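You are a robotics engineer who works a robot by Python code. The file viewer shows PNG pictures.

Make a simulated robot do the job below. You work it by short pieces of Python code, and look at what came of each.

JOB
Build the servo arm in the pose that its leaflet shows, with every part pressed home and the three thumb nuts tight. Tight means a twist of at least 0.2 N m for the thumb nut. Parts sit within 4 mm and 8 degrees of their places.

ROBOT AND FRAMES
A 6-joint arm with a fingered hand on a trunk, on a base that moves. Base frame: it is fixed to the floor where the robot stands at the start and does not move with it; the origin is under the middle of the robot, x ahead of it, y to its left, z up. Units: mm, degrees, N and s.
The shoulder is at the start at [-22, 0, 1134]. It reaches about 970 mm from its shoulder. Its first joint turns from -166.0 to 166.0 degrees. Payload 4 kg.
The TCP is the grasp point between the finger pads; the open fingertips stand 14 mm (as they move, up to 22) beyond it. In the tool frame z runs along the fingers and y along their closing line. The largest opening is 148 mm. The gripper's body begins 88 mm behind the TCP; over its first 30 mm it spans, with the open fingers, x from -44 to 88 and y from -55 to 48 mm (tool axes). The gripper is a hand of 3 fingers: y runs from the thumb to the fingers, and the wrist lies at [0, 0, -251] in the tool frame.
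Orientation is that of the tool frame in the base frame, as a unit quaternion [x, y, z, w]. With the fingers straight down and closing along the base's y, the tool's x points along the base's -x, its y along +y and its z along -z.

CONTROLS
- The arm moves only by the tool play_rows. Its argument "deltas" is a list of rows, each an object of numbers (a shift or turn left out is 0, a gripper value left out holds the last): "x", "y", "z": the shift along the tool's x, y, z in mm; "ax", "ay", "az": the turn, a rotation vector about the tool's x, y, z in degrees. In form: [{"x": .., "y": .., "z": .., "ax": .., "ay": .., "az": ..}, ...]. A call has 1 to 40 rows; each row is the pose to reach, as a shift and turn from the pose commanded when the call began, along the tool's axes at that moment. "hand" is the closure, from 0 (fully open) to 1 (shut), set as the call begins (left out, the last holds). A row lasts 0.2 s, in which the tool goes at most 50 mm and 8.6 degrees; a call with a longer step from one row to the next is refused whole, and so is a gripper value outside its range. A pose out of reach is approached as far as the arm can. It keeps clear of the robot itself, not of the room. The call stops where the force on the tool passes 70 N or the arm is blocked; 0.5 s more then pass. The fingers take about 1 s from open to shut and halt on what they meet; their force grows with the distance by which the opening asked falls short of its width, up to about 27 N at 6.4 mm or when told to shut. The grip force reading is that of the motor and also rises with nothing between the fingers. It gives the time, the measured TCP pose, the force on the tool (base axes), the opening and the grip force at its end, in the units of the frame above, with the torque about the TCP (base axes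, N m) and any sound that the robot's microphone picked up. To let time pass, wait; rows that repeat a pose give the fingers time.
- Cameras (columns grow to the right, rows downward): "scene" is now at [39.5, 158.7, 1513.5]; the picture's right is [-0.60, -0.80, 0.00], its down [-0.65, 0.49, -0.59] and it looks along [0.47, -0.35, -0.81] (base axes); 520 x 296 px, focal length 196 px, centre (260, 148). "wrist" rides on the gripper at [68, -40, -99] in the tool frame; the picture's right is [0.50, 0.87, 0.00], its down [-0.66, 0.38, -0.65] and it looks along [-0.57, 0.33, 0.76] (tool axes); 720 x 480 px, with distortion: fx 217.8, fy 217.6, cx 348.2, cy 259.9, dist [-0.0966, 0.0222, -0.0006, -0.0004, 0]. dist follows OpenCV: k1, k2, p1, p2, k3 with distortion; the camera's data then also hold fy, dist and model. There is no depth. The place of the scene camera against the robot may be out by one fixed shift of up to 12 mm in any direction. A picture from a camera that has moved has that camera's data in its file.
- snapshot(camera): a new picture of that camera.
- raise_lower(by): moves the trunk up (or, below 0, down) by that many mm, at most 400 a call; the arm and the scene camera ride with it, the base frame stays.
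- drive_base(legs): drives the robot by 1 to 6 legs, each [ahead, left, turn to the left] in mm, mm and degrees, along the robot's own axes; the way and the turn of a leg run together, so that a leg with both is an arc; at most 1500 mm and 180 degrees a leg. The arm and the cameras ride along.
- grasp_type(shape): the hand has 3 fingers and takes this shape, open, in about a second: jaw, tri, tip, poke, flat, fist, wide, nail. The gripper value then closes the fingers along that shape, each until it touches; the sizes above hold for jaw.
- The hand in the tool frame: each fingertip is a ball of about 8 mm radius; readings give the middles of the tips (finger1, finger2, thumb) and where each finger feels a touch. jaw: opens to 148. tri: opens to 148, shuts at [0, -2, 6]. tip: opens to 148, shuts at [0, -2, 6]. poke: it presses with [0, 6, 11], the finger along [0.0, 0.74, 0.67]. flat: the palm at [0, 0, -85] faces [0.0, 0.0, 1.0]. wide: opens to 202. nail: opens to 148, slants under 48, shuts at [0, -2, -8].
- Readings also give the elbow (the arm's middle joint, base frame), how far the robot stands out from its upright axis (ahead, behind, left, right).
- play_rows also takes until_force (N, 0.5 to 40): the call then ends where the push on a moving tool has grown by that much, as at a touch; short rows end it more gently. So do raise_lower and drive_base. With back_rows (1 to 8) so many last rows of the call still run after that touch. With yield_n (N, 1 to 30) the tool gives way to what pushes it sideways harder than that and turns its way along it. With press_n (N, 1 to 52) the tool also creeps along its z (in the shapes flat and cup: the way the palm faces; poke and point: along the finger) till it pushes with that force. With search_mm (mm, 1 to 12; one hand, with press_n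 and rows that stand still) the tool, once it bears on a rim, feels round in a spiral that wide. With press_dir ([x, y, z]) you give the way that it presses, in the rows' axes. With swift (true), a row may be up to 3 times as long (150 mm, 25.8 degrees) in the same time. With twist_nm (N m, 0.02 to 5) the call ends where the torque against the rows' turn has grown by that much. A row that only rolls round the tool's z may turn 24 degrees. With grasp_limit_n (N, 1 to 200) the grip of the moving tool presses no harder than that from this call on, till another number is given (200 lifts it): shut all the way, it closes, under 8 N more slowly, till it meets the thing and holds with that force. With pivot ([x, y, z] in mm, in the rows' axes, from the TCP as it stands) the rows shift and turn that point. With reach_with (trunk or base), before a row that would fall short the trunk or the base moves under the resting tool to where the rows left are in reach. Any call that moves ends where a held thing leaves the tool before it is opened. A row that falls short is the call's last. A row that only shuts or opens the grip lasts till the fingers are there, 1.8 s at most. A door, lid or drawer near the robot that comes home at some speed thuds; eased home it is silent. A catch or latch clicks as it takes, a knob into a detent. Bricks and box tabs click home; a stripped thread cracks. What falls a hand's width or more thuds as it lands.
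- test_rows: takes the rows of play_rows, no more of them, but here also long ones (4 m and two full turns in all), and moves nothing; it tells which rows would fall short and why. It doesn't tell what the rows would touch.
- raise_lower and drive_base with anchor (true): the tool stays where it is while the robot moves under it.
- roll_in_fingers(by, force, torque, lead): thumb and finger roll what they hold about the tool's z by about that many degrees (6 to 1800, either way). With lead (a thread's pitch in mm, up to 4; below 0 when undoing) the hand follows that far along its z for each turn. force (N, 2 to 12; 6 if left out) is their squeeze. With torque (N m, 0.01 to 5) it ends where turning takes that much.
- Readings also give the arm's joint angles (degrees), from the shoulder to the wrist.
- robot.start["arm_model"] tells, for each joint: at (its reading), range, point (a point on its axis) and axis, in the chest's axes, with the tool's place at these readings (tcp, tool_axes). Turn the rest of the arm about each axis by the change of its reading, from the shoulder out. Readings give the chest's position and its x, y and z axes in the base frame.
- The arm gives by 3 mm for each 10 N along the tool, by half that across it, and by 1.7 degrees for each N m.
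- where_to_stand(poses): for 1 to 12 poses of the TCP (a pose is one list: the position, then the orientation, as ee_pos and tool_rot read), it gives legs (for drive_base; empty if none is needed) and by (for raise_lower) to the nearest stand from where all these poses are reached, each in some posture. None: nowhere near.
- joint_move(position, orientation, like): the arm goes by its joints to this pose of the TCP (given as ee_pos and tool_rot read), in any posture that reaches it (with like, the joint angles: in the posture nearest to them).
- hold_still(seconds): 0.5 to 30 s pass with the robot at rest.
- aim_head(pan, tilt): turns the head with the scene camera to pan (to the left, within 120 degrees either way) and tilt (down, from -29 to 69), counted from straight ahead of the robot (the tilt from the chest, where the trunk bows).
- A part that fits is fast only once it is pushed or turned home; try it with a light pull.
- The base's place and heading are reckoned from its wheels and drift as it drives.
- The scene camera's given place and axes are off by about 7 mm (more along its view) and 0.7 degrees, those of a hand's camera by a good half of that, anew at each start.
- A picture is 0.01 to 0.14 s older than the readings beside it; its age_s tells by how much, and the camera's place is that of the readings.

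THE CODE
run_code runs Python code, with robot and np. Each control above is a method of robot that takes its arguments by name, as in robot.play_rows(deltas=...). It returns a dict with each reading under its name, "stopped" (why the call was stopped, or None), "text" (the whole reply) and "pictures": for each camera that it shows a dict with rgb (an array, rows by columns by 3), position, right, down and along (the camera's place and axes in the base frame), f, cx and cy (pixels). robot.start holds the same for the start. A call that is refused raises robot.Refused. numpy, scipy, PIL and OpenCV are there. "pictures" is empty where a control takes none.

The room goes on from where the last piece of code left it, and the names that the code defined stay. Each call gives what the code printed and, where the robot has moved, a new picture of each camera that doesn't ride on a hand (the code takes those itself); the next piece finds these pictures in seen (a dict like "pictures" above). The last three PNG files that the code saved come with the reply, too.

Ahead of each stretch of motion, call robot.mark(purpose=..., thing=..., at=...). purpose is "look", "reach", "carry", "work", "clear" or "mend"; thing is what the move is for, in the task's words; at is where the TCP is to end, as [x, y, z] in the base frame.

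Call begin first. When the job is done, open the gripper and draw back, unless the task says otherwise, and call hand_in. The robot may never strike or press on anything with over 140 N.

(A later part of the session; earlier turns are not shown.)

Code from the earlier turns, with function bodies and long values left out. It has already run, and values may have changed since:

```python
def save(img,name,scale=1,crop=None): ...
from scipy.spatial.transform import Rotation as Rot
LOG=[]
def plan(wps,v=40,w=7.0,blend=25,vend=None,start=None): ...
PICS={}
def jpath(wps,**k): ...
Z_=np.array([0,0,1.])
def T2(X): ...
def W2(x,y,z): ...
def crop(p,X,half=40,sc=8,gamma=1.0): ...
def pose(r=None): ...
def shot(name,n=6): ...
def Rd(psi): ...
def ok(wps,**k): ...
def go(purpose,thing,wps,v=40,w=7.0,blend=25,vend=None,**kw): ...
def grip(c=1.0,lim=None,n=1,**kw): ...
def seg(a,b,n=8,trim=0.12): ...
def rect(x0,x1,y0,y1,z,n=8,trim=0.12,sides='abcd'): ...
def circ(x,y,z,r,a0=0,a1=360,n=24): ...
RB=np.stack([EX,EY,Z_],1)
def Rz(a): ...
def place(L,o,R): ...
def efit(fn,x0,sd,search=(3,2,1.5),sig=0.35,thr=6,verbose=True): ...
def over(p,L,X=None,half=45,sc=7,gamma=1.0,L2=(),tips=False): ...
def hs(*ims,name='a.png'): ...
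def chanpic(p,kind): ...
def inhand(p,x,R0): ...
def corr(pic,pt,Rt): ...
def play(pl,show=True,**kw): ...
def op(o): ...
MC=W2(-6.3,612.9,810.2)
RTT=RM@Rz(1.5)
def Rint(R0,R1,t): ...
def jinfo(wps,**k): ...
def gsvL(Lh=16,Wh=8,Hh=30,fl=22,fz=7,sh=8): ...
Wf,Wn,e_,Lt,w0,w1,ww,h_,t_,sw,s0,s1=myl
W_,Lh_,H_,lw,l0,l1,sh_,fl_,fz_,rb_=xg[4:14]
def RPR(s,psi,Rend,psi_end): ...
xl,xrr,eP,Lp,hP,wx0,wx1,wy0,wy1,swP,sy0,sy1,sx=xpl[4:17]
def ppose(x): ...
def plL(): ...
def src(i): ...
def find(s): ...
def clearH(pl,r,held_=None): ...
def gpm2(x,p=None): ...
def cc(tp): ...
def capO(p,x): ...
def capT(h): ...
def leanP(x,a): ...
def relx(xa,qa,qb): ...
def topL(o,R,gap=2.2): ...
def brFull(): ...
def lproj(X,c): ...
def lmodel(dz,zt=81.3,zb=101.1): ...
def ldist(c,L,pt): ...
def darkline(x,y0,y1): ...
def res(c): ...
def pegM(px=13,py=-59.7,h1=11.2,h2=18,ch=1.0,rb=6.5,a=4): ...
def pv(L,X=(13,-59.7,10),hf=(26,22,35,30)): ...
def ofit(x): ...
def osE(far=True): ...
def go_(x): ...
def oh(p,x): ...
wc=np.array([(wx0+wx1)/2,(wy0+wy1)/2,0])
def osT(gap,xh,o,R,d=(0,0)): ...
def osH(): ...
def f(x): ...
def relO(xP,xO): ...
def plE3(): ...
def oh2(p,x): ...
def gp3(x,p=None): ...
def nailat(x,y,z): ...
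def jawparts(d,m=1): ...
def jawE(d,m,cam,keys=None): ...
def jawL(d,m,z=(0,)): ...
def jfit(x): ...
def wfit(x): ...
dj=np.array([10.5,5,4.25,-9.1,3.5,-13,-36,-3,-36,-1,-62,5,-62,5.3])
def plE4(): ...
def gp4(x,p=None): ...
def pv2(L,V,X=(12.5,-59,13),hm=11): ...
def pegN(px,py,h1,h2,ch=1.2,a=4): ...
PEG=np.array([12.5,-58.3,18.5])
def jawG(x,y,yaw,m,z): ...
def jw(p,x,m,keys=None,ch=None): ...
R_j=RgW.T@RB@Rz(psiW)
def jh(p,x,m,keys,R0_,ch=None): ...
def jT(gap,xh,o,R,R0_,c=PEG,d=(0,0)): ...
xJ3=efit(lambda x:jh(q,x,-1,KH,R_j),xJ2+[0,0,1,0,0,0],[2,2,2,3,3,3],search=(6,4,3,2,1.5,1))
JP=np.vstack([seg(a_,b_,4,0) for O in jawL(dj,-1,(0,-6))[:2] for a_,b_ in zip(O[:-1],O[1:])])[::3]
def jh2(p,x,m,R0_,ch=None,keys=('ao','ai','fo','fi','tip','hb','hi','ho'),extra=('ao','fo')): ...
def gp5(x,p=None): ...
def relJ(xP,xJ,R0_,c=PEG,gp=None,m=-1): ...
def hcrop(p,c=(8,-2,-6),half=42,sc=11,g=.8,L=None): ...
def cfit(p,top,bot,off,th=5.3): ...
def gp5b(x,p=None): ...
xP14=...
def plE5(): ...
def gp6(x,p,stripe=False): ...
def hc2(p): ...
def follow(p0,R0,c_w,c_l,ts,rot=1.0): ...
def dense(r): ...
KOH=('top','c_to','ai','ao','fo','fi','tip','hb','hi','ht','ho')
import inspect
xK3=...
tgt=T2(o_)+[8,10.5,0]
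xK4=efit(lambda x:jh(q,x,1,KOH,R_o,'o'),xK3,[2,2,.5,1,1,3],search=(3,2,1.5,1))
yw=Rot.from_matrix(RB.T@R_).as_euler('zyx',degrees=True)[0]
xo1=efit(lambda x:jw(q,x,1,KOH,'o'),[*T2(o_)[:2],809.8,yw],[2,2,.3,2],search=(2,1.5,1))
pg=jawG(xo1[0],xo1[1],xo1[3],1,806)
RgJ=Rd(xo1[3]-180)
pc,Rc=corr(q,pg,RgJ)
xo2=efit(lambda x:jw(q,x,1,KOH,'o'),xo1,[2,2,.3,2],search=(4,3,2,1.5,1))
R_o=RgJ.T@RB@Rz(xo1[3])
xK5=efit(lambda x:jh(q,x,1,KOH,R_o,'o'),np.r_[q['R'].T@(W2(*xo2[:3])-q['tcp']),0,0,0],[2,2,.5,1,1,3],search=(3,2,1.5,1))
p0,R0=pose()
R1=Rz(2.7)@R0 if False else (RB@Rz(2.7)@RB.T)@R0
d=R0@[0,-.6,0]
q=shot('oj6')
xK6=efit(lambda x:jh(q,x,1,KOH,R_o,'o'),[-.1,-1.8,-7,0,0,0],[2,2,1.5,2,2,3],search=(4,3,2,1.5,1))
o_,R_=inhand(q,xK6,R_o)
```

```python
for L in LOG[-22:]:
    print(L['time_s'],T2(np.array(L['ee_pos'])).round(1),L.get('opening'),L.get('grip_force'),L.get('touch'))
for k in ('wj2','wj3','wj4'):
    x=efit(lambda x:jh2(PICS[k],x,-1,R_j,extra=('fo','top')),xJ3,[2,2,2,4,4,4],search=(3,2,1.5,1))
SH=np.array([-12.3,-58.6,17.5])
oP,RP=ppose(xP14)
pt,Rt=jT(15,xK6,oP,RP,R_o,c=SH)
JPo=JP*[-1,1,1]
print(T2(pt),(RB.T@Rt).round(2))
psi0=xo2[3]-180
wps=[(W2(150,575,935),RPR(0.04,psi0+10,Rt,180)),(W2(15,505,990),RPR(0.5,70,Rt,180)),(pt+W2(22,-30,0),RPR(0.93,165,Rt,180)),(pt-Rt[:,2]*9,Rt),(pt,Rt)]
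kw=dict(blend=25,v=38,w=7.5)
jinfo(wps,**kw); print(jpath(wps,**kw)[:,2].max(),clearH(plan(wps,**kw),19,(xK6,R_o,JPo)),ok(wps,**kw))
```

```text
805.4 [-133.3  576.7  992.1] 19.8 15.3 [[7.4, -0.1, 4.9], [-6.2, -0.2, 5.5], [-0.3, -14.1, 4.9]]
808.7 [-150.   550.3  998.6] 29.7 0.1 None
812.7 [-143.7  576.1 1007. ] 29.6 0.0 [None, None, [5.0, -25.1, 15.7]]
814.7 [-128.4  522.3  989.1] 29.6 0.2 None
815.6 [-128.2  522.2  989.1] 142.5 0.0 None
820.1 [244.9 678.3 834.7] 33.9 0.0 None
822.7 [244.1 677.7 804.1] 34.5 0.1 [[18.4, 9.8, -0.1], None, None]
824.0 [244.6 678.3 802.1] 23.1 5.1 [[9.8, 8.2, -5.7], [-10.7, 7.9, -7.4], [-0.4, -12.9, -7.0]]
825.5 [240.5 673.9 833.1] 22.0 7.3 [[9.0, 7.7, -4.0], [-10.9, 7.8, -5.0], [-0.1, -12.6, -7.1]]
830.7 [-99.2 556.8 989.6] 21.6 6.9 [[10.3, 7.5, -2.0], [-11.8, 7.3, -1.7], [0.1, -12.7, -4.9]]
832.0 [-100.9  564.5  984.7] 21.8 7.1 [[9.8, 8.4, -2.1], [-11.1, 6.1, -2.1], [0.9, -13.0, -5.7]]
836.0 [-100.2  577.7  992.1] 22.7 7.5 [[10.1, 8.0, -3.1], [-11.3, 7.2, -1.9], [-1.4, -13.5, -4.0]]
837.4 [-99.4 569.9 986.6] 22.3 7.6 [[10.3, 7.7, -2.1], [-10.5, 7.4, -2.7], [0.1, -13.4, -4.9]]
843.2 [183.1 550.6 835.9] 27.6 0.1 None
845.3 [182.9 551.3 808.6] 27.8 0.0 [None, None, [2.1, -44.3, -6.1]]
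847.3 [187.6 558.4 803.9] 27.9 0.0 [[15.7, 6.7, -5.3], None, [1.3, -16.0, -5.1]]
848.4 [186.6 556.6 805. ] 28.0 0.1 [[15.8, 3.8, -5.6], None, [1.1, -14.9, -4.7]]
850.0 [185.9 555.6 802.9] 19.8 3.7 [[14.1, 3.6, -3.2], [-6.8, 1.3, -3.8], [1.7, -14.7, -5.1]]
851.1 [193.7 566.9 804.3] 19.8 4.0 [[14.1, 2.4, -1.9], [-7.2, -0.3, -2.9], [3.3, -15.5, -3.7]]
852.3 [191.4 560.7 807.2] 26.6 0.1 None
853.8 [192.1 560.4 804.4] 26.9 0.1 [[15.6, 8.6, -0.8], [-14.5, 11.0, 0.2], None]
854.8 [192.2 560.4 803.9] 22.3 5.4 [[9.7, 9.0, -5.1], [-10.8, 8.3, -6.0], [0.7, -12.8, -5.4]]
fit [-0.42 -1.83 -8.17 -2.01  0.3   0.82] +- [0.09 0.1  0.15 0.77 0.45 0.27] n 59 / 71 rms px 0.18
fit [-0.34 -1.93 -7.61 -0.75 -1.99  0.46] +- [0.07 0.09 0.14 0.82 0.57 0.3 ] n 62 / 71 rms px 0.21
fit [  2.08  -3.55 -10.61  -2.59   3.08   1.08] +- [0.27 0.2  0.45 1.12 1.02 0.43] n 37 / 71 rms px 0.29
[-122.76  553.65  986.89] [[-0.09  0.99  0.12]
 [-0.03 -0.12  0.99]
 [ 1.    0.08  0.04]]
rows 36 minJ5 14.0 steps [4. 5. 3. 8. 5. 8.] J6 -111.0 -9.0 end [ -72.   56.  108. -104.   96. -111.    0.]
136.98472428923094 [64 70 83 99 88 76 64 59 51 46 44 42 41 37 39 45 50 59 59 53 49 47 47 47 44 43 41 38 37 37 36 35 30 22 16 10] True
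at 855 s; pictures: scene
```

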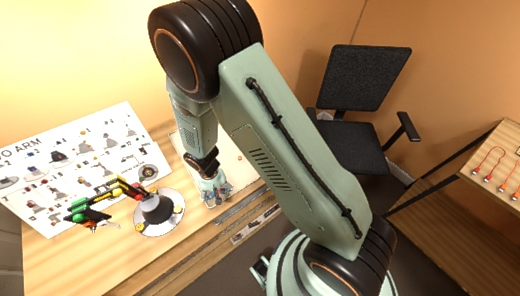

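```python
robot.mark(purpose='carry',thing='orange jaw',at=[float(v) for v in pt])
r=grip(1.0,lim=5,n=3,press_n=6)
p0,R0=pose()
r=play([(p0+W2(-x,x*.4,z),R0) for x,z in ((0,2.5),(0,7),(0.5,15),(2,24),(4,31))],grasp_limit_n=7)
q=shot('oj7')
xK7=efit(lambda x:jh(q,x,1,KOH,R_o,'o'),xK6,[2,2,1.5,3,3,3],search=(4,3,2,1.5,1))
o_,R_=inhand(q,xK7,R_o)
hs(over(q,place(jawL(dj,1),o_,R_),half=110,sc=4.4,gamma=.8,tips=True))
```

```text
t 855.6 bench [190.96 559.2  802.81] off [-1.44 -0.99  1.53] [-0.03 -0.14 -0.13] F [ 0.19 -0.68  4.6 ] T [0.   0.   0.01] open 23.0 gf 4.8
    mean force: [-0.22, -0.17, 4.41]
    fingertips: [[16.1, 9.2, -8.8], [-16.5, 9.1, -9.2], [0.4, -17.4, -8.4]]
    touch: [[10.6, 9.0, -5.1], [-11.3, 8.3, -6.5], [-0.2, -13.9, -6.6]]
    joint angles: [-14.9, 35.9, 0.0, 124.5, -9.7, 12.9, -21.7]
t 857.1 bench [188.44 561.43 832.77] off [ 0.04 -0.36  0.48] [-0.04 -0.16 -0.08] F [-0.31  0.06  0.4 ] T [-0.01 -0.03  0.02] open 22.8 gf 6.8
    fingertips: [[16.1, 9.2, -8.8], [-16.5, 9.1, -9.2], [0.4, -17.4, -8.4]]
    touch: [[10.3, 8.9, -5.2], [-11.4, 9.3, -5.2], [0.5, -11.7, -7.0]]
    joint angles: [-15.5, 31.5, 0.0, 124.9, -7.8, 16.9, -23.2]
fit [-2.01 -0.38 -5.54  0.97  0.53  1.54] +- [0.3  0.2  0.46 1.14 0.3  0.17] n 64 / 70 rms px 0.15
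at 857 s; pictures: scene, a.png
```

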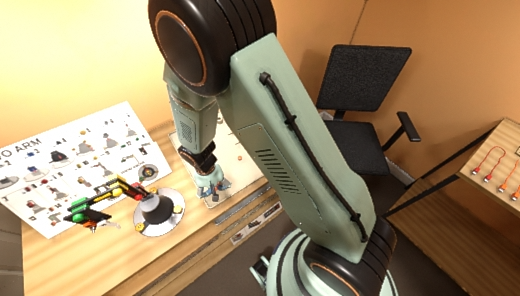

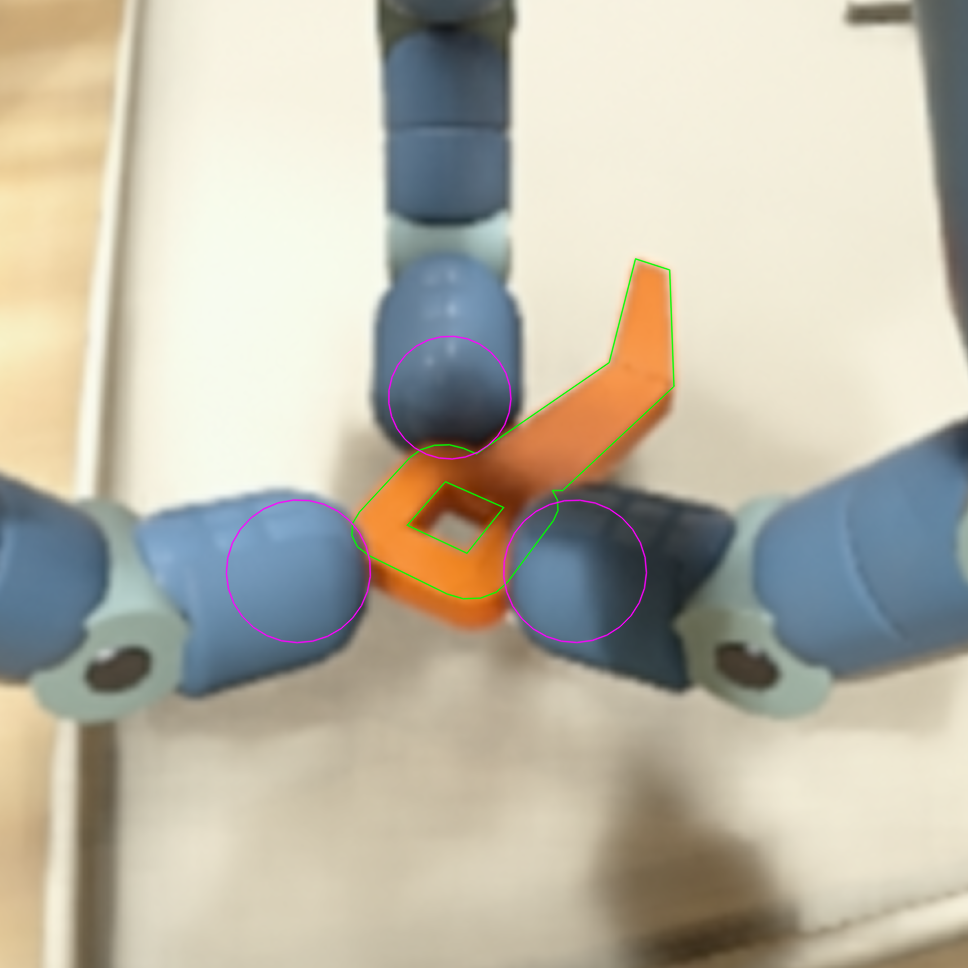

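```python
xKa=np.array([-.55,-1.4,-7.1,1,.5,1.5])
pt,Rt=jT(15.5,xKa,oP,RP,R_o,c=SH)
wps=[(W2(145,572,935),RPR(0.04,psi0+18,Rt,180)),(W2(15,505,990),RPR(0.5,72,Rt,180)),(pt+W2(22,-30,0),RPR(0.93,167,Rt,180)),(pt-Rt[:,2]*9,Rt),(pt,Rt)]
kw=dict(blend=25,v=40,w=7.8)
jinfo(wps,**kw); cl=clearH(plan(wps,**kw),19,(xKa,R_o,JPo)); print(cl)
assert cl[:-3].min()>=25 and cl.min()>=8
r=go('carry','orange jaw',wps,**kw)
q=shot('oj8')
xK8=efit(lambda x:jh(q,x,1,KOH,R_o,'o'),xK7,[2,2,1.5,3,3,3],search=(4,3,2,1.5,1))
o_,R_=inhand(q,xK8,R_o)
hs(over(q,place(jawL(dj,1),o_,R_),half=110,sc=4.4,gamma=.7),over(q,place(plL()[:12],oP,RP)+place(gsvL(15,7.5,10,21,8,6.8),oP+RP@(wc+[0,0,10]),RP@Rz(180))+place(jawL(dj,-1),oP+RP@(PEG-[0,0,.8]),RP),X=oP+RP@[0,-58,10],half=110,sc=4.4,gamma=.6))
```

```text
rows 33 minJ5 18.0 steps [4. 5. 4. 8. 5. 8.] J6 -112.0 -14.0 end [ -72.   56.  107. -103.   96. -112.    0.]
[74 81 99 84 71 63 54 47 45 42 42 38 40 47 53 60 58 53 49 48 48 47 45 42 39 36 36 37 34 31 23 17 10]
t 864.0 bench [-122.53  554.01  986.13] off [-0.2   0.08 -0.03] [-0.21  0.01  0.14] F [-0.83  0.19  0.  ] T [-0.01 -0.    0.04] open 22.0 gf 7.1
    fingertips: [[16.1, 9.2, -8.8], [-16.5, 9.1, -9.2], [0.4, -17.4, -8.4]]
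    touch: [[9.9, 8.0, -3.3], [-11.3, 8.1, -1.3], [0.0, -13.6, -6.4]]
    joint angles: [-72.0, 55.9, 0.0, 106.4, -102.6, 95.6, -112.0]
fit [-2.11 -0.49 -2.78  1.26  3.29  1.67] +- [0.35 0.22 0.56 1.28 0.35 0.18] n 60 / 70 rms px 0.22
at 864 s; pictures: scene, a.png
```

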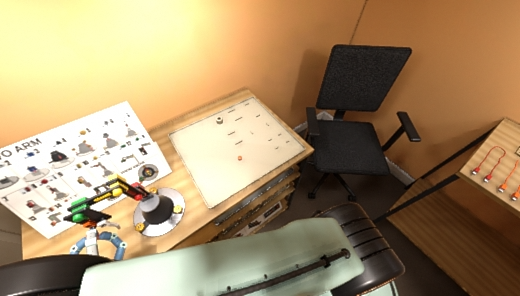

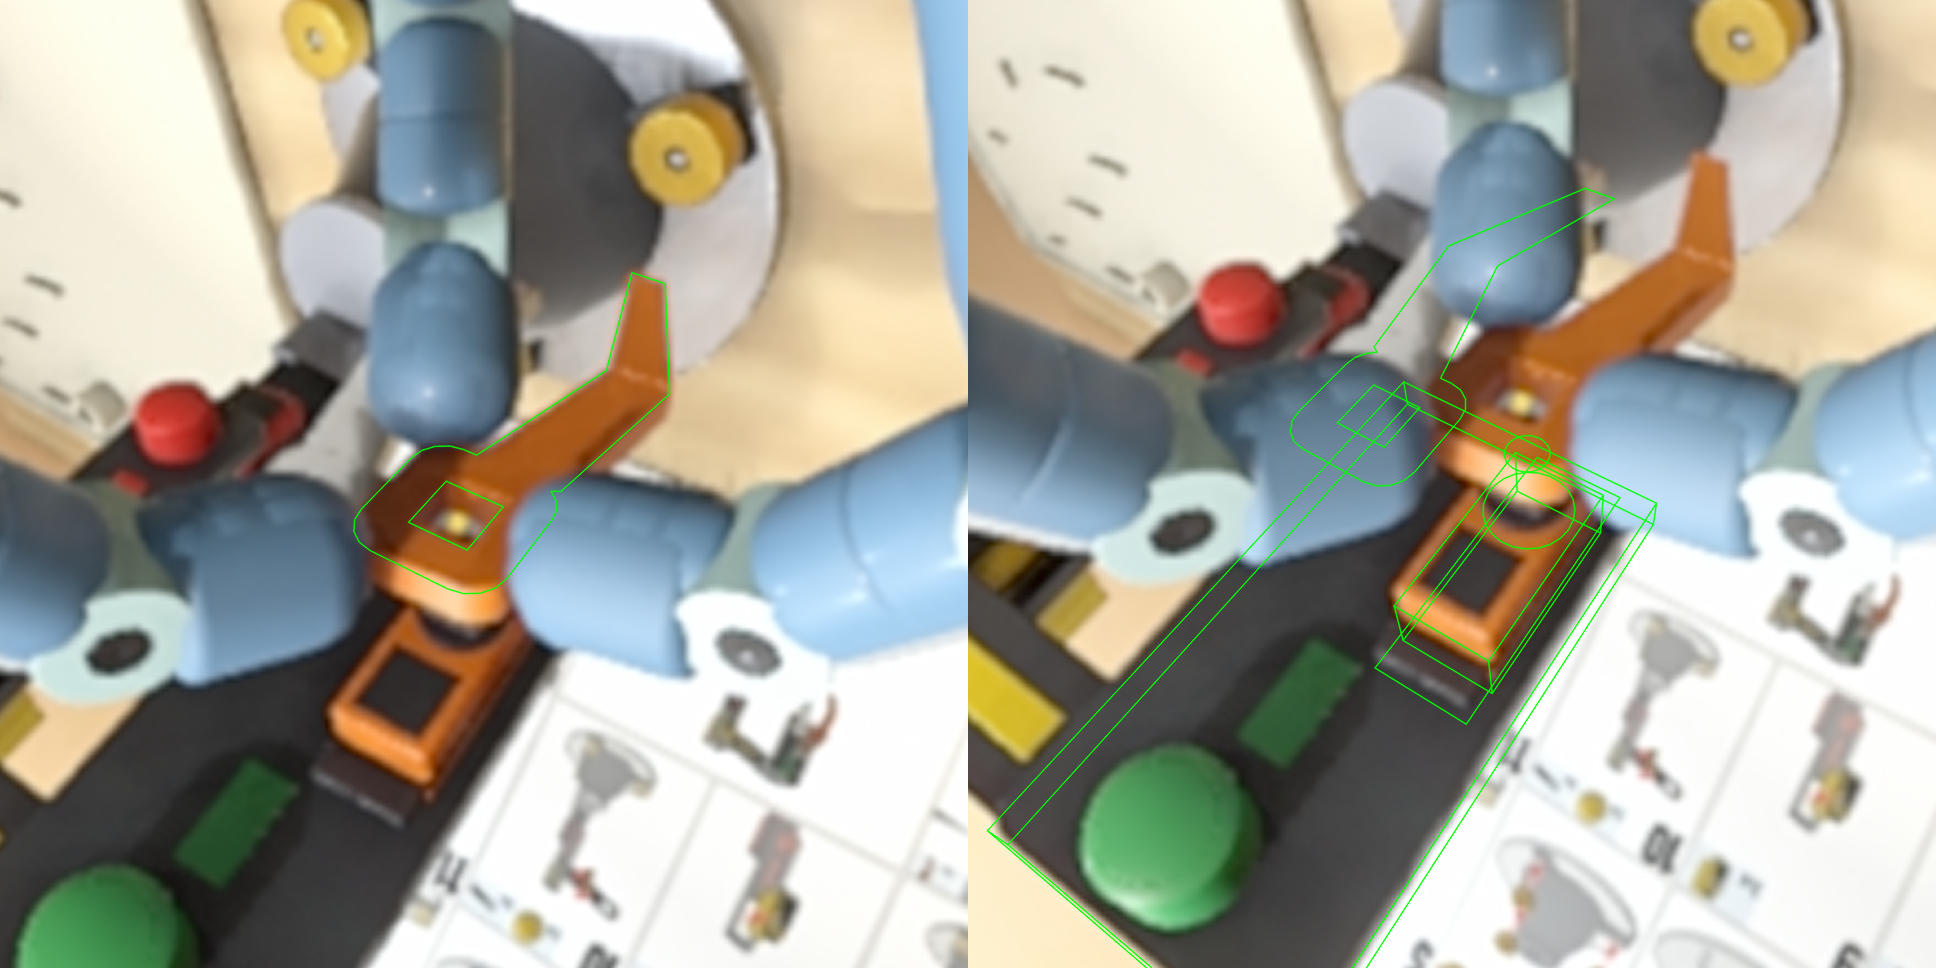

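```python
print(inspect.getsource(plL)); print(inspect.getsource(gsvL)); print(xrr,Lp,eP)
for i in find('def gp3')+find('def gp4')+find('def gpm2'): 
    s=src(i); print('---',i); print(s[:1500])
a=crop(q,oP+RP@[-8,-40,8],105,9,.55)[0]; save(a,'a.png') if 0 else hs(a)
```

```text
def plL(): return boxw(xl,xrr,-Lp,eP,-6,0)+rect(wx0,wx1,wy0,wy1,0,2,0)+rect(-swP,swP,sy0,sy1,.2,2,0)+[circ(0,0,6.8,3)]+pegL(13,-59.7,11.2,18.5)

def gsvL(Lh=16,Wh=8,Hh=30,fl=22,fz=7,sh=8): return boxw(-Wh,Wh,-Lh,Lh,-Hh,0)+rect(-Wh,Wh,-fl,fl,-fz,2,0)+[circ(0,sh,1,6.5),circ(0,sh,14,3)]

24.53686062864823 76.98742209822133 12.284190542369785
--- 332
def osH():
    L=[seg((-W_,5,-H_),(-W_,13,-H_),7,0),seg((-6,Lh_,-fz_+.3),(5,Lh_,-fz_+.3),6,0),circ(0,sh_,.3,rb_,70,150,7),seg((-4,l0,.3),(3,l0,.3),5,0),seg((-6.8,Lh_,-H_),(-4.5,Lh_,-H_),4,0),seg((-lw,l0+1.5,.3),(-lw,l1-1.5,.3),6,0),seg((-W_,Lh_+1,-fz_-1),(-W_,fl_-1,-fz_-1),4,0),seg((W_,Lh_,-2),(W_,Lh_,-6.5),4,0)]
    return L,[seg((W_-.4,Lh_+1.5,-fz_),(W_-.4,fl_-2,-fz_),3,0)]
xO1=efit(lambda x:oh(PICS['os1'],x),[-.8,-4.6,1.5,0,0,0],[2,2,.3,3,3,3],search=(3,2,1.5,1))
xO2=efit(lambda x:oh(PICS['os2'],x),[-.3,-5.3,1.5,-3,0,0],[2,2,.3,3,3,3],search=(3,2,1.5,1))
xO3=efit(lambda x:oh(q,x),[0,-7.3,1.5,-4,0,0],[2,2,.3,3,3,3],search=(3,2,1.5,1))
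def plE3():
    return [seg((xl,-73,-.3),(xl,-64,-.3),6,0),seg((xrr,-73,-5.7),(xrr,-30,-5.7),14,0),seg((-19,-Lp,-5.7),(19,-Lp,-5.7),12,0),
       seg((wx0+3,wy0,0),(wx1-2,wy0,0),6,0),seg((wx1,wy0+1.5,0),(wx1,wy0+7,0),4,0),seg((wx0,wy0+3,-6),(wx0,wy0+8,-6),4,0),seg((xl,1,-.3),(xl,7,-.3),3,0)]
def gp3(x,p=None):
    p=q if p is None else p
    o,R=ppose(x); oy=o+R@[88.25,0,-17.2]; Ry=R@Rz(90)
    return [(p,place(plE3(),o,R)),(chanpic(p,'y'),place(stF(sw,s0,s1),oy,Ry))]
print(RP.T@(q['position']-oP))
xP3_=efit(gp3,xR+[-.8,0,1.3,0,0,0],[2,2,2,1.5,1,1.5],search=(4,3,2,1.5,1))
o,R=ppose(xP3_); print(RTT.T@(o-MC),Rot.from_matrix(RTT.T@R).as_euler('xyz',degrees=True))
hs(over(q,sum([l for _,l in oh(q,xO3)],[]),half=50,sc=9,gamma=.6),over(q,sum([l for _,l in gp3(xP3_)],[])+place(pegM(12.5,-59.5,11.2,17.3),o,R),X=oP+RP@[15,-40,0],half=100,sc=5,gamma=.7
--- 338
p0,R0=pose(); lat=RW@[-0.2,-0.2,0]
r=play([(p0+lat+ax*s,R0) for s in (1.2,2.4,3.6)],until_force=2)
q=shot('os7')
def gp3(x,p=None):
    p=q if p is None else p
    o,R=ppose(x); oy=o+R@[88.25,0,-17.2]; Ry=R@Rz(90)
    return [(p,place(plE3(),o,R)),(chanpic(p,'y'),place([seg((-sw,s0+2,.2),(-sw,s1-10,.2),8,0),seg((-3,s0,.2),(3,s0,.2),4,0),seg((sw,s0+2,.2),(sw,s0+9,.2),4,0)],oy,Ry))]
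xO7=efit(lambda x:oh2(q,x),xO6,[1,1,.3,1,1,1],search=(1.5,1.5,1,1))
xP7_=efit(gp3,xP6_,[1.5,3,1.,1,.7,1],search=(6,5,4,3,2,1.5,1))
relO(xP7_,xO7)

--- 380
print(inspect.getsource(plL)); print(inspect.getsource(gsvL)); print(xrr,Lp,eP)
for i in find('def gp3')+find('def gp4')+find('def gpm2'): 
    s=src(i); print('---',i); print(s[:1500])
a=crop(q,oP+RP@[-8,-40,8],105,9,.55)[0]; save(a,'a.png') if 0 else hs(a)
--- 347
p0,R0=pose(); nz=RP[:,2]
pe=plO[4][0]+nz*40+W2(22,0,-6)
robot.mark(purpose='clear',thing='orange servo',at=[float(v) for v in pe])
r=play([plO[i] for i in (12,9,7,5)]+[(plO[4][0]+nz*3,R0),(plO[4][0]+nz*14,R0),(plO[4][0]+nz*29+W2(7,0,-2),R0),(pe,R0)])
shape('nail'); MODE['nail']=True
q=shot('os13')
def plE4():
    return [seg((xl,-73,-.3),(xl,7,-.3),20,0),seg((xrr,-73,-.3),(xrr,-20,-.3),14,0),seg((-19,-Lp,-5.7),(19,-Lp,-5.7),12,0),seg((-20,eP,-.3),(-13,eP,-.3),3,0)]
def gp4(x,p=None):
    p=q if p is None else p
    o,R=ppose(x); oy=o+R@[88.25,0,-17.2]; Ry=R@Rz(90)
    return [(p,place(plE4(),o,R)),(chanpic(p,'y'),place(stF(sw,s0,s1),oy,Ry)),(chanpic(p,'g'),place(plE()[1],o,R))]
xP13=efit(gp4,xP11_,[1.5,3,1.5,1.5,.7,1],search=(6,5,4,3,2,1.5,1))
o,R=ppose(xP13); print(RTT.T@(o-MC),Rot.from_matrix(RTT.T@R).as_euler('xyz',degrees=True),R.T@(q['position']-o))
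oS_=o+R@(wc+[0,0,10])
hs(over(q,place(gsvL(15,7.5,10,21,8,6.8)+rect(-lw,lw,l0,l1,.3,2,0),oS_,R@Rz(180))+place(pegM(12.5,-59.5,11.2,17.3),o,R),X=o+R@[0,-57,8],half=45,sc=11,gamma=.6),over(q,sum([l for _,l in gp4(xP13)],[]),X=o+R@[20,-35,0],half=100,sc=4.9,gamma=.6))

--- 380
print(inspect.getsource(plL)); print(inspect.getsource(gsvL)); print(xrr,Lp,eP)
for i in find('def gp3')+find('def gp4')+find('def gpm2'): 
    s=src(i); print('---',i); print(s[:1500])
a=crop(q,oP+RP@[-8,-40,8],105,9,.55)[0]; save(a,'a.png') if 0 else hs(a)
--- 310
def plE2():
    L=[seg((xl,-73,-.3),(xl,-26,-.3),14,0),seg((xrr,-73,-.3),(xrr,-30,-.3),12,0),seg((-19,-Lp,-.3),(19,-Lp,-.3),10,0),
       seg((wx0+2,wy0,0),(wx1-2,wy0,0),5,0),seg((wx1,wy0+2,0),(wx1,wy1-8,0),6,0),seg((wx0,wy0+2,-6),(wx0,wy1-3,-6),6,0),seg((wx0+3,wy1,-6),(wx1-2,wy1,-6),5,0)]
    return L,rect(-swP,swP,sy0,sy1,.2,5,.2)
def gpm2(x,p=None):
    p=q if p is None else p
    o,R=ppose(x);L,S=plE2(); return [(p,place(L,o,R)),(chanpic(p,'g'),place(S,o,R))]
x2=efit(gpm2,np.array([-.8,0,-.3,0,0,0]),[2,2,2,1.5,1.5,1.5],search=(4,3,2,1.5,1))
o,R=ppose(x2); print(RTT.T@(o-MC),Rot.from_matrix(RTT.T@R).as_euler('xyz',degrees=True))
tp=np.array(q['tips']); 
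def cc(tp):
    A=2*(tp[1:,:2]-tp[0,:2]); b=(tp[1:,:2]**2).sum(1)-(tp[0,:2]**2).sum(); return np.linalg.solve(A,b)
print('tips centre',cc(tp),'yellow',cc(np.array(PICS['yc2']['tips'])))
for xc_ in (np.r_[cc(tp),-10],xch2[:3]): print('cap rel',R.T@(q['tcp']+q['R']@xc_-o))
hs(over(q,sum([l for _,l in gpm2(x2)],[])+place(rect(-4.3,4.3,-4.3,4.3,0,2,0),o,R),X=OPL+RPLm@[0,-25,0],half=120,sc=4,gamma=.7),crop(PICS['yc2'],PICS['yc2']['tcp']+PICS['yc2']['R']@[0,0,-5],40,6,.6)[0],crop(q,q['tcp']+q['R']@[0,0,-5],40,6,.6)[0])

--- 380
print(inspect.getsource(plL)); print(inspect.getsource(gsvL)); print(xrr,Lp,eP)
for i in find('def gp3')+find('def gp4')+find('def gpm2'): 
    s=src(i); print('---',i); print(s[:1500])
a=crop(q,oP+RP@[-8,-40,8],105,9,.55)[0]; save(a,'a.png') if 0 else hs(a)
at 864 s; pictures: a.png
```

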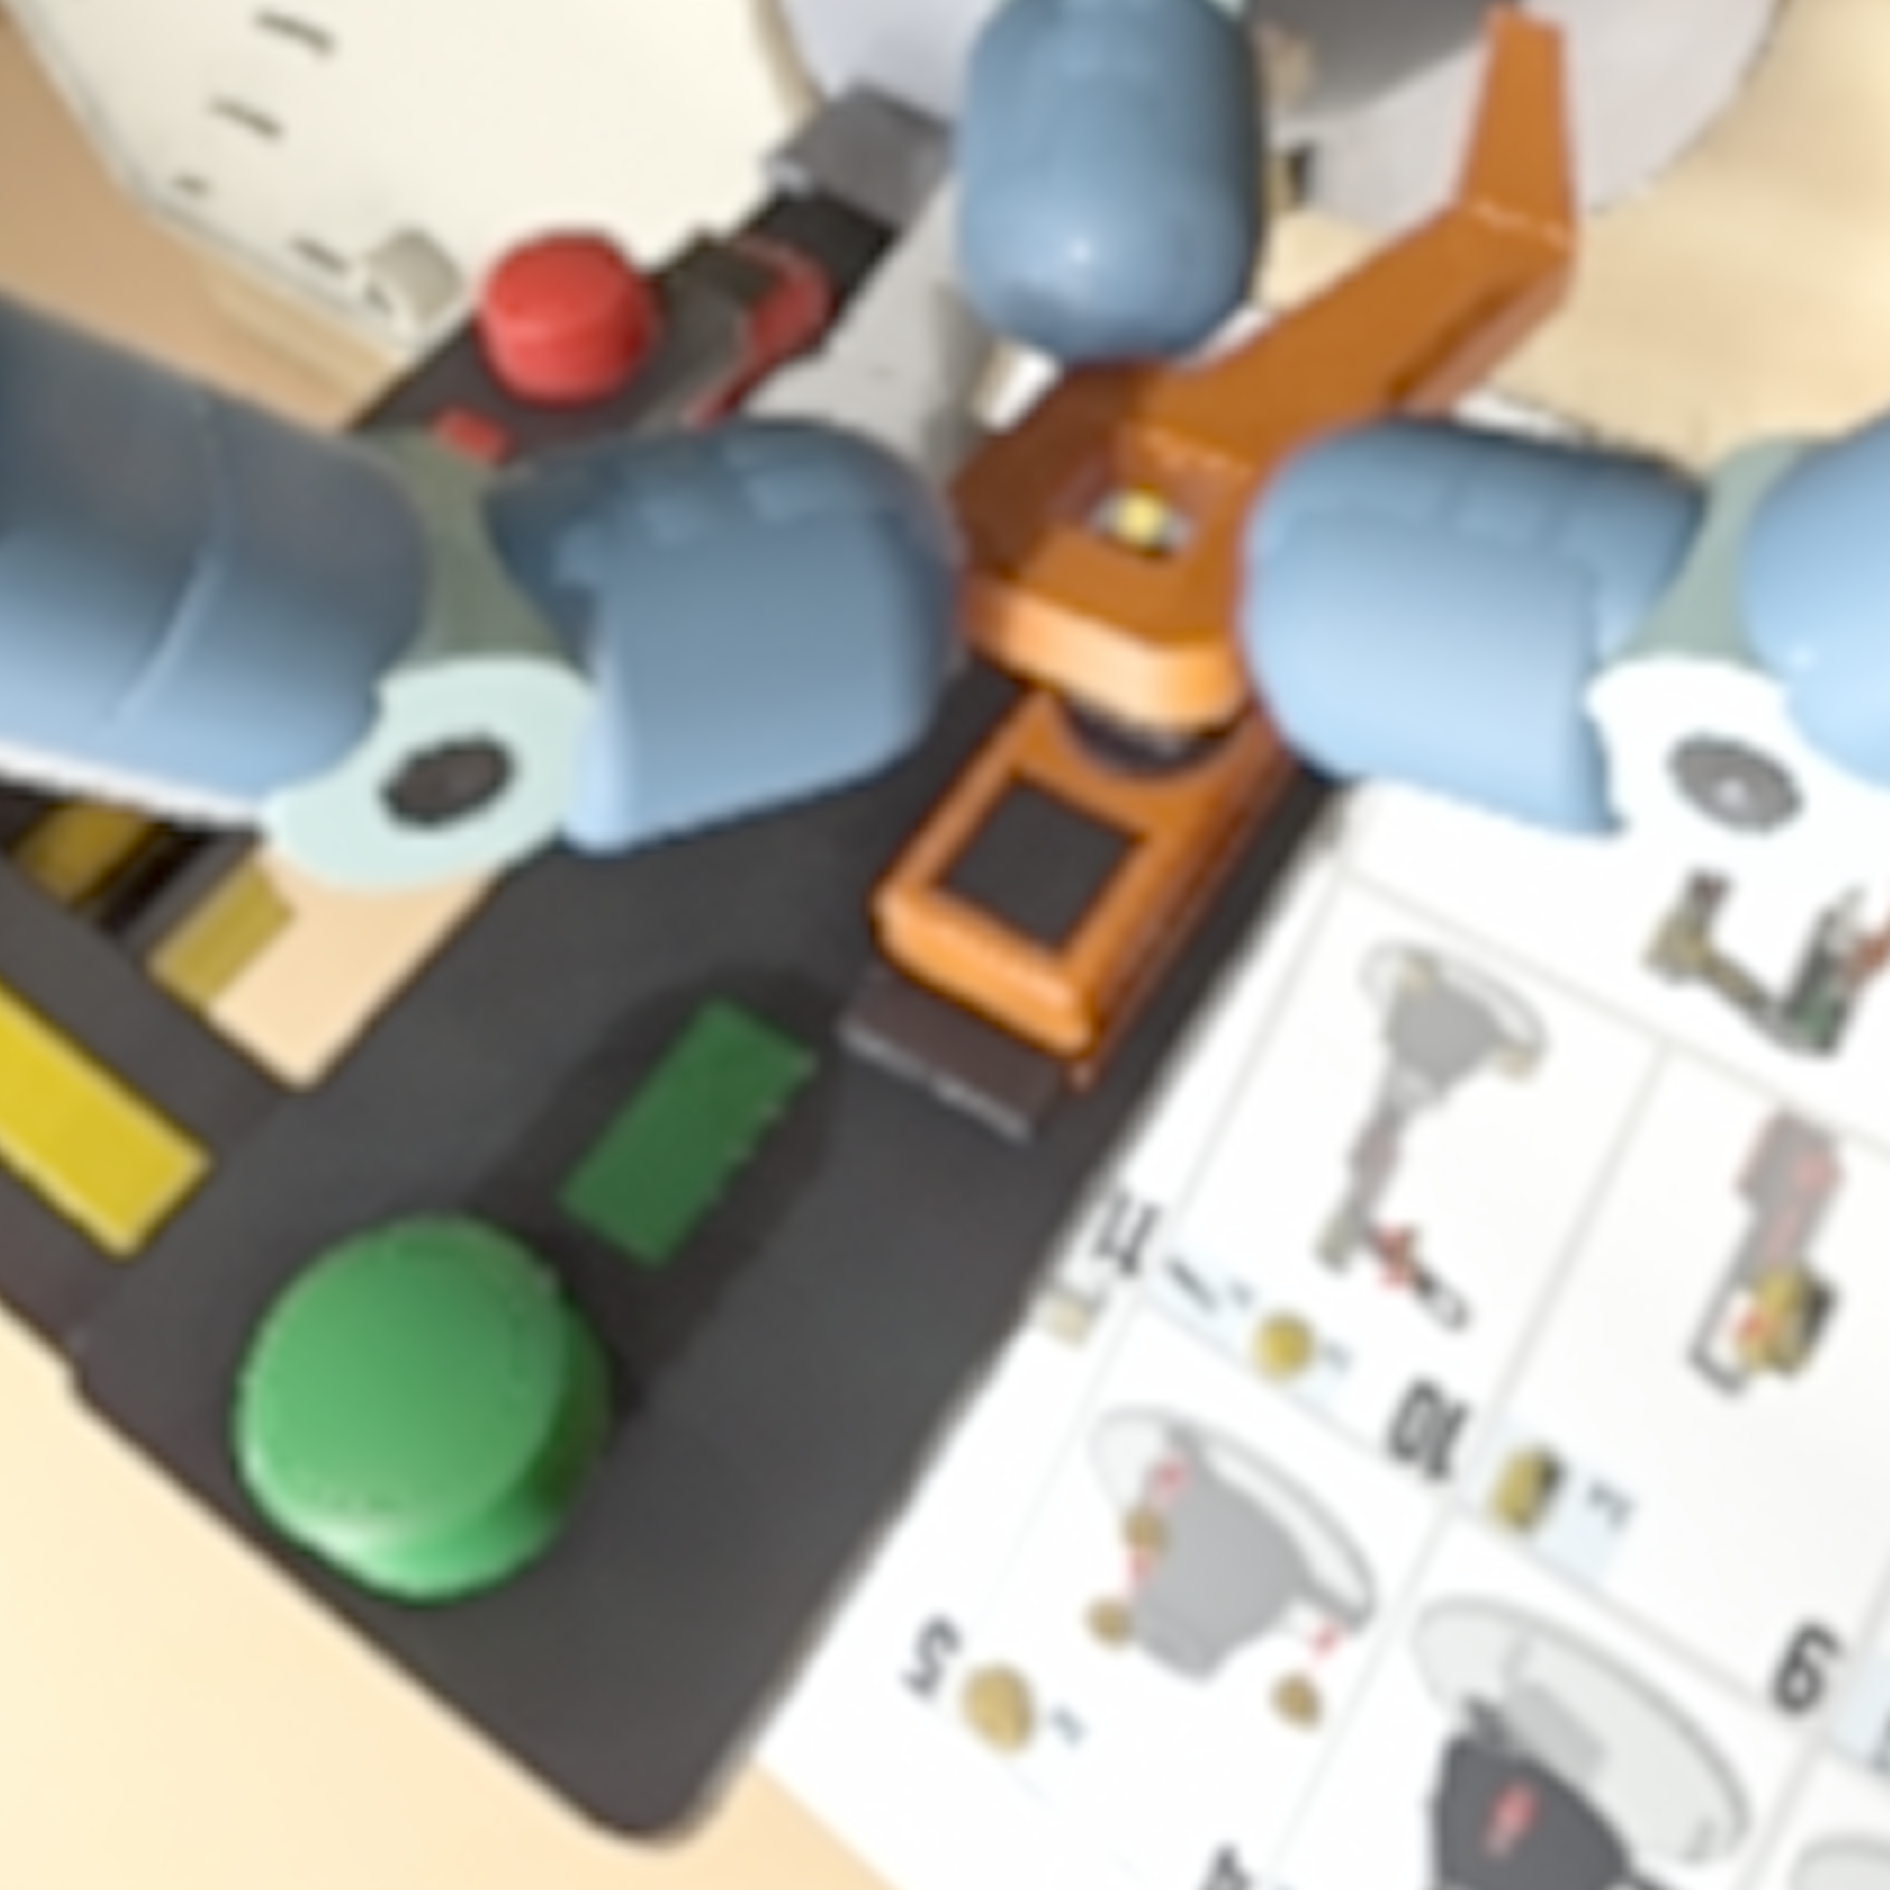

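```python
print(lw,l0,l1,sh_,rb_,W_,Lh_)
def gp7(x,p=None):
    p=q if p is None else p
    o,R=ppose(x); oy=o+R@[88.25,0,-17.2]; Ry=R@Rz(90); oS=o+R@(wc+[0,0,10]); RS=R@Rz(180)
    E=[seg((xl,-55,-5.7),(xl,7,-5.7),20,0),seg((xrr,-36,-.3),(xrr,-17,-.3),7,0),seg((-20,eP,-.3),(20,eP,-.3),12,0)]
    return [(p,place(E,o,R)),(chanpic(p,'g'),place(rect(-swP,swP,sy0,sy1,.2,5,.2),o,R)),(chanpic(p,'o'),place(rect(-lw,lw,l0,l1,.3,5,.2),oS,RS)),
            (chanpic(p,'y'),place([seg((-sw,s1-14,.2),(-sw,s1-2,.2),5,0),seg((sw,s1-14,.2),(sw,s1-2,.2),5,0),seg((-3,s1,.2),(3,s1,.2),4,0)],oy,Ry))]
print(RP.T@(q['position']-oP))
xP20=efit(gp7,xP14,[2,2,2,1.5,1,1.5],search=(4,3,2,1.5,1))
o,R=ppose(xP20); print(RTT.T@(o-MC),Rot.from_matrix(RTT.T@R).as_euler('xyz',degrees=True), RP.T@(o+R@SH-oP)-SH)
# jaw: same size as before, so only shifts across the view ray count
KO2=('top','c_to','ai','ao','fo','fi','tip','hb','hi','ht','ho')
for z in (-3,-4.5,-6):
    x0=xK8.copy(); ray=(xK8[:3]-[68,-40,-99]); x0[:3]+=ray/ray[2]*(z-x0[2])
    x=efit(lambda x:jh(q,x,1,KO2,R_o,'o'),x0,[2,2,.02,3,3,3],search=(2,1.5,1))
    oj,Rj=inhand(q,x,R_o); print('   rel',R.T@(oj-6*Rj[:,2]-o)-SH,Rot.from_matrix(R.T@Rj).as_rotvec(degrees=True))
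hs(over(q,sum([l for _,l in gp7(xP20)],[]),X=oP+RP@[-8,-40,8],half=105,sc=9,gamma=.55,L2=place(pegN(*SH[:2],11.2,17.5),o,R)))
```

```text
5.425693235191188 -12.912064042666147 -2.117071105593028 6.793584114850393 6.781411730726174 7.378103040286477 14.813059790852073
[-54.13   4.36 123.89]
fit [-1.92 -0.8  -2.72 -0.42 -1.39  0.34] +- [0.07 0.18 0.04 0.27 0.08 0.21] n 89 / 93 rms px 0.21
[-101.78  -41.11  234.97] [92.37 -4.88 -1.86] [ 1.86 -1.21  1.35]
fit [-1.98 -0.57 -3.    1.15  3.4   1.64] +- [0.07 0.08 0.02 1.25 0.16 0.15] n 59 / 70 rms px 0.21
   rel [-0.52 -0.09  9.62] [ 3.04  0.21 -0.96]
fit [-1.09 -1.1  -4.5  -0.03  4.24  1.42] +- [0.07 0.08 0.02 1.21 0.16 0.16] n 56 / 70 rms px 0.21
   rel [-0.96  0.89 11.12] [ 3.88 -0.96 -0.73]
fit [-0.16 -1.65 -6.    0.68  6.03  1.17] +- [0.07 0.09 0.02 1.21 0.25 0.17] n 51 / 70 rms px 0.19
   rel [-1.62  2.   12.62] [ 5.67 -0.24 -0.46]
at 864 s; pictures: a.png
```

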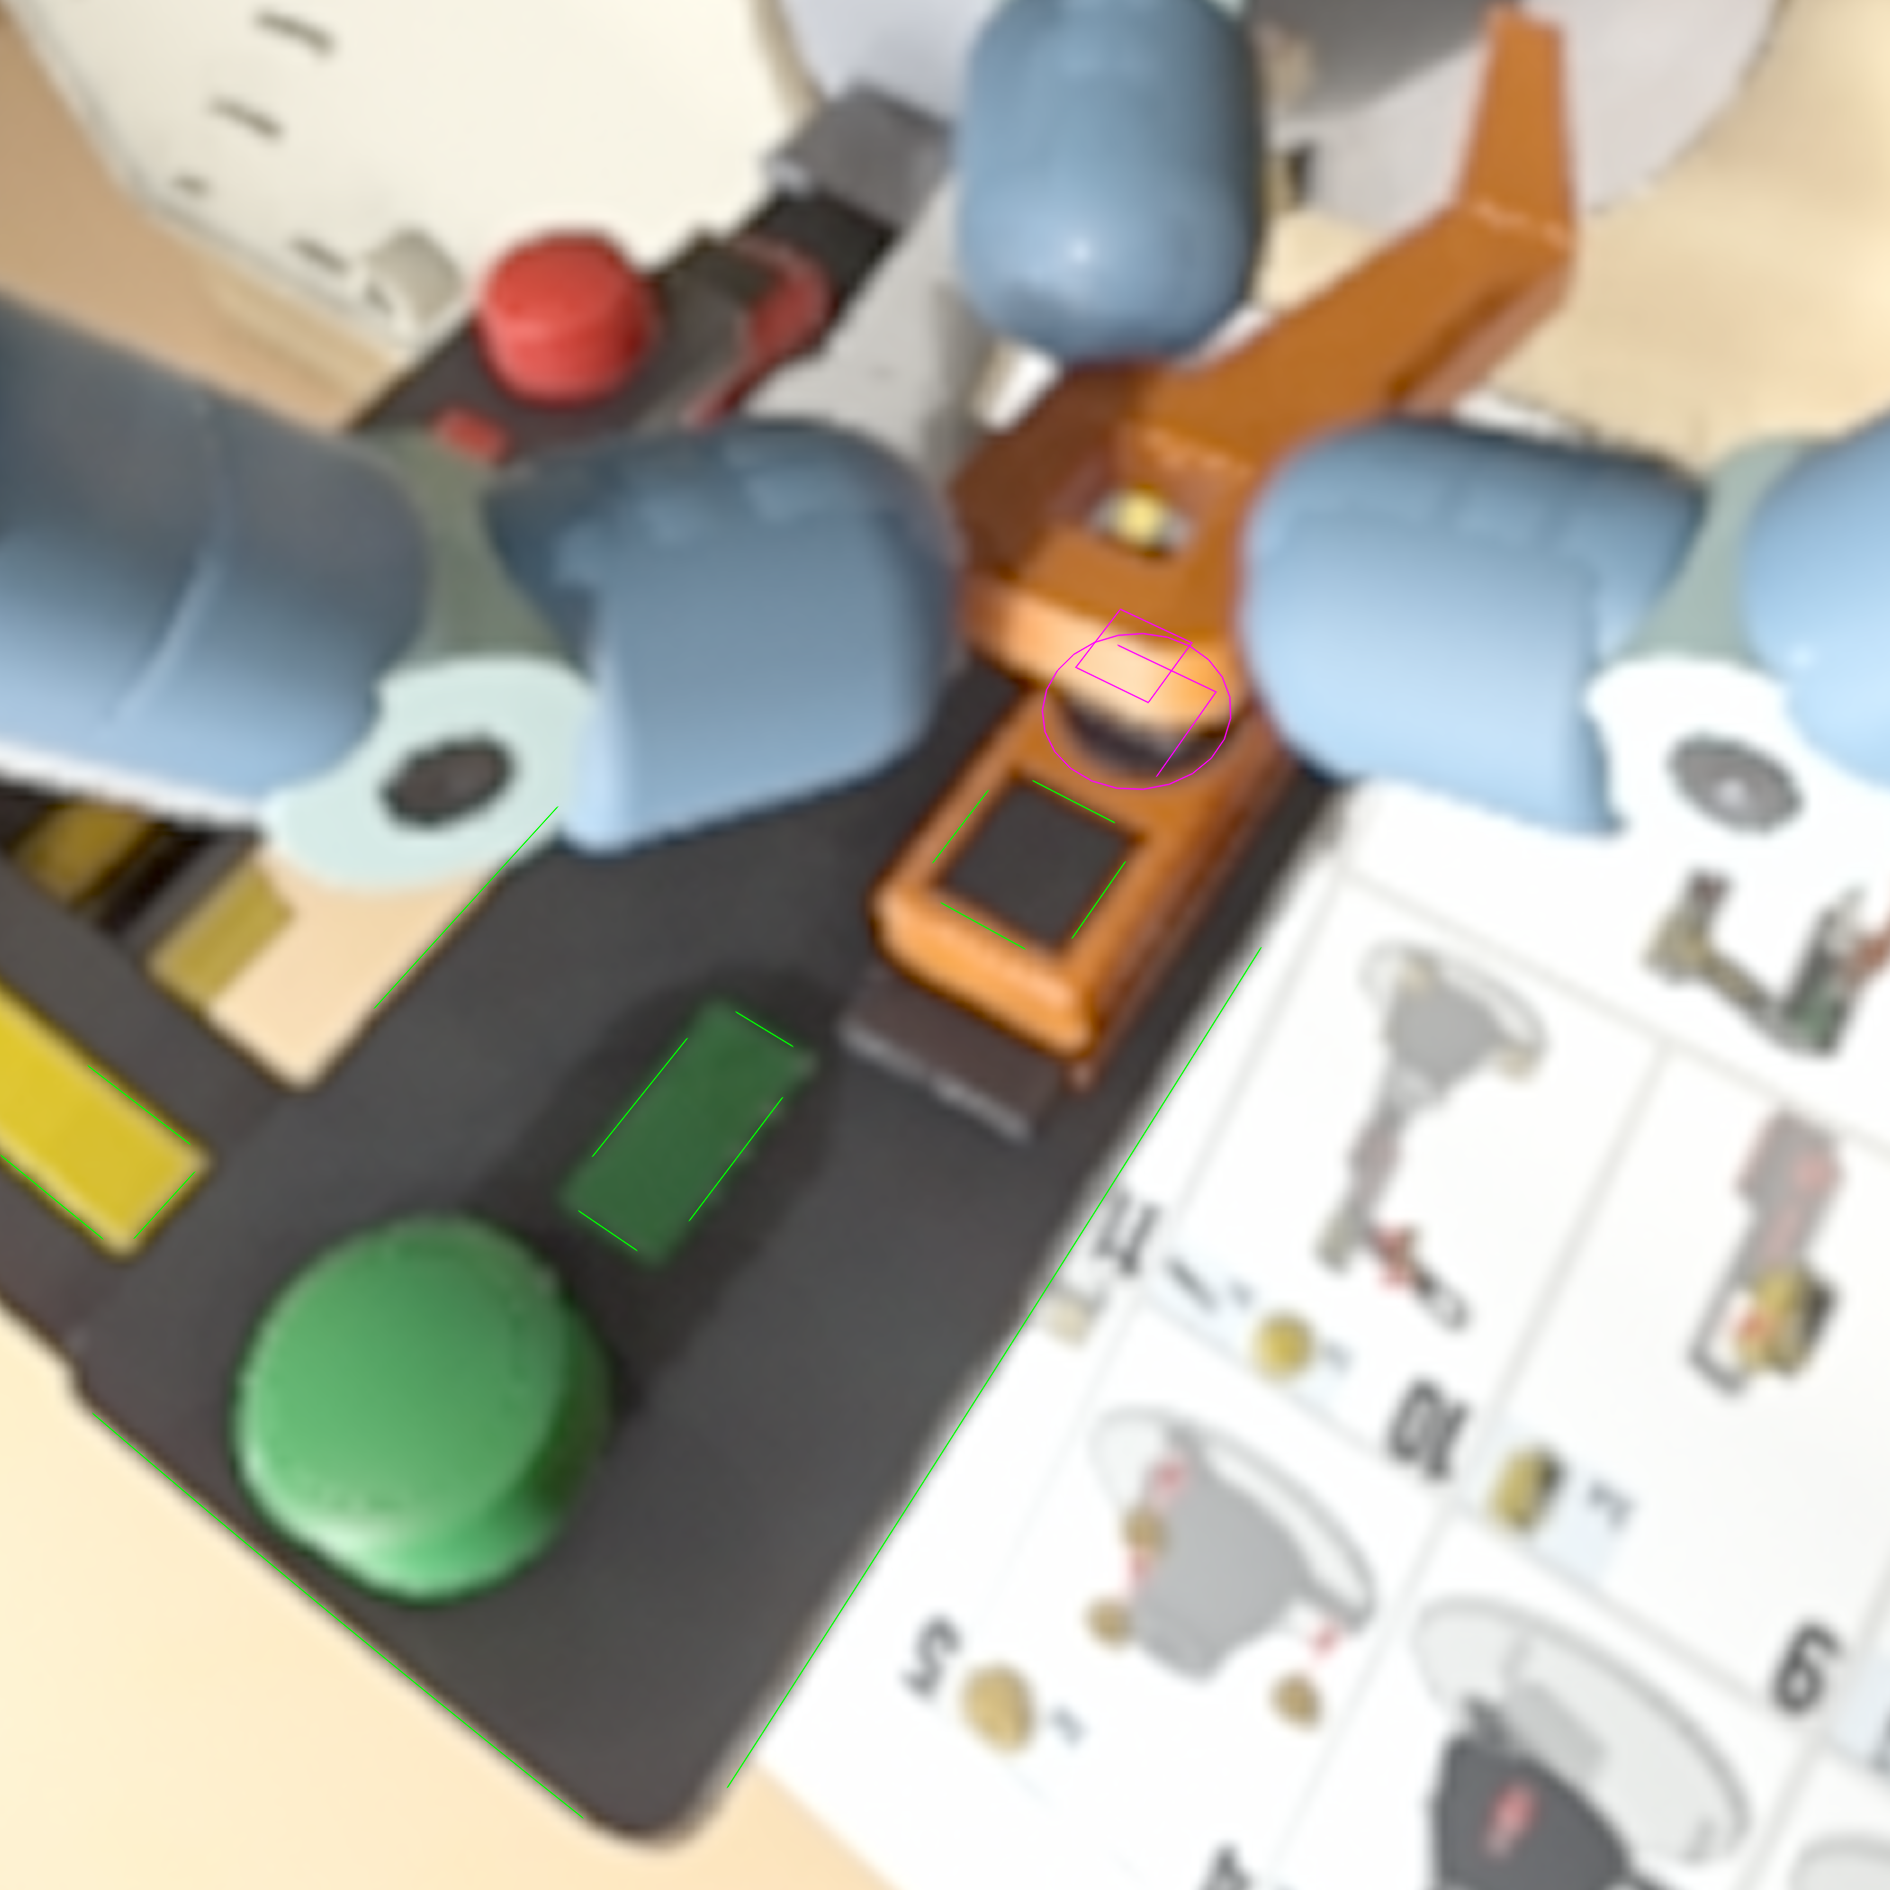

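```python
o,R=ppose(xP20)
def bossf(x,p=None):
    p=q if p is None else p
    return [(chanpic(p,'o'),place([circ(x[0],x[1],10.3,rb_,55,175,12)],o,R))]
xb=efit(bossf,[-12.2,-59.3],[1,1],search=(2,1.5,1))
SH2=np.array([(xb[0]+SH[0])/2,(xb[1]+SH[1])/2,17.5]); print(SH2)
xKb=np.array([-.65,-1.4,-5.2,.5,4.6,1.3])
P=[corr(q,*jT(g,xKb,o,R,R_o,c=SH2)) for g in (8.5,6.5,4.7,3,1.5)]
p0,R0=pose(); P=[((p0+P[0][0])/2,Rint(R0,P[0][1],.55))]+P
print([T2(a-p0).round(1) for a,b in P])
r=play(P,until_force=2.5)
q=shot('oj9')
x0=xKb.copy()
xK9=efit(lambda x:jh(q,x,1,KO2,R_o,'o'),x0,[2,2,.02,3,3,3],search=(3,2,1.5,1))
xP21=efit(gp7,xP20,[2,2,2,1.5,1,1.5],search=(4,3,2,1.5,1))
def rel2(xP,xJ,c=None):
    c=SH2 if c is None else c
    o,R=ppose(xP); oj,Rj=inhand(q,xJ,R_o); print(RTT.T@(o-MC),Rot.from_matrix(RTT.T@R).as_euler('xyz',degrees=True),'rel',R.T@(oj-6*Rj[:,2]-o)-c,Rot.from_matrix(R.T@Rj).as_rotvec(degrees=True))
    hs(over(q,sum([l for _,l in gp7(xP)],[])+place(jawL(dj,1),oj,Rj),X=o+R@[-8,-50,8],half=120,sc=4,gamma=.55),over(q,place(jawL(dj,1)[1:],oj,Rj),X=oj,half=32,sc=15,gamma=.7,L2=place([circ(c[0],c[1],24,2)]+rect(c[0]-4,c[0]+4,c[1]-4,c[1]+4,17.5,2,0),o,R)))
rel2(xP21,xK9)
```

```text
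fit [-12.43 -60.33] +- [0.12 0.09] n 12 / 12 rms px 0.08
[-12.37 -59.46  17.5 ]
[array([ 0.9,  1.6, -0.9]), array([ 1.8,  3.2, -1.9]), array([ 2.1,  5.2, -1.8]), array([ 2.3,  7. , -1.7]), array([ 2.5,  8.7, -1.7]), array([ 2.7, 10.2, -1.6])]
t 865.4 bench [-120.48  564.03  984.54] off [-0.81 -0.07 -0.01] [ 0.06 -0.02  0.22] F [0.74 0.5  0.1 ] T [ 0.03 -0.01  0.  ] open 22.0 gf 6.6
    fingertips: [[16.1, 9.2, -8.8], [-16.5, 9.1, -9.2], [0.4, -17.4, -8.4]]
    touch: [[9.3, 8.3, -3.3], [-11.4, 8.2, -2.3], [-0.7, -13.2, -6.5]]
    joint angles: [-71.0, 53.5, 0.0, 107.4, -102.5, 91.2, -114.0]
fit [-0.89 -1.2  -5.2   3.08  5.89  1.36] +- [0.07 0.09 0.02 1.26 0.24 0.17] n 49 / 70 rms px 0.18
fit [-1.78  0.13 -2.9  -0.98 -1.22 -0.07] +- [0.06 0.15 0.03 0.25 0.07 0.2 ] n 84 / 93 rms px 0.17
[-101.64  -40.18  234.78] [91.8  -4.73 -2.23] rel [-0.5   0.01  2.11] [ 2.1   3.08 -0.04]
at 865 s; pictures: scene, a.png
```

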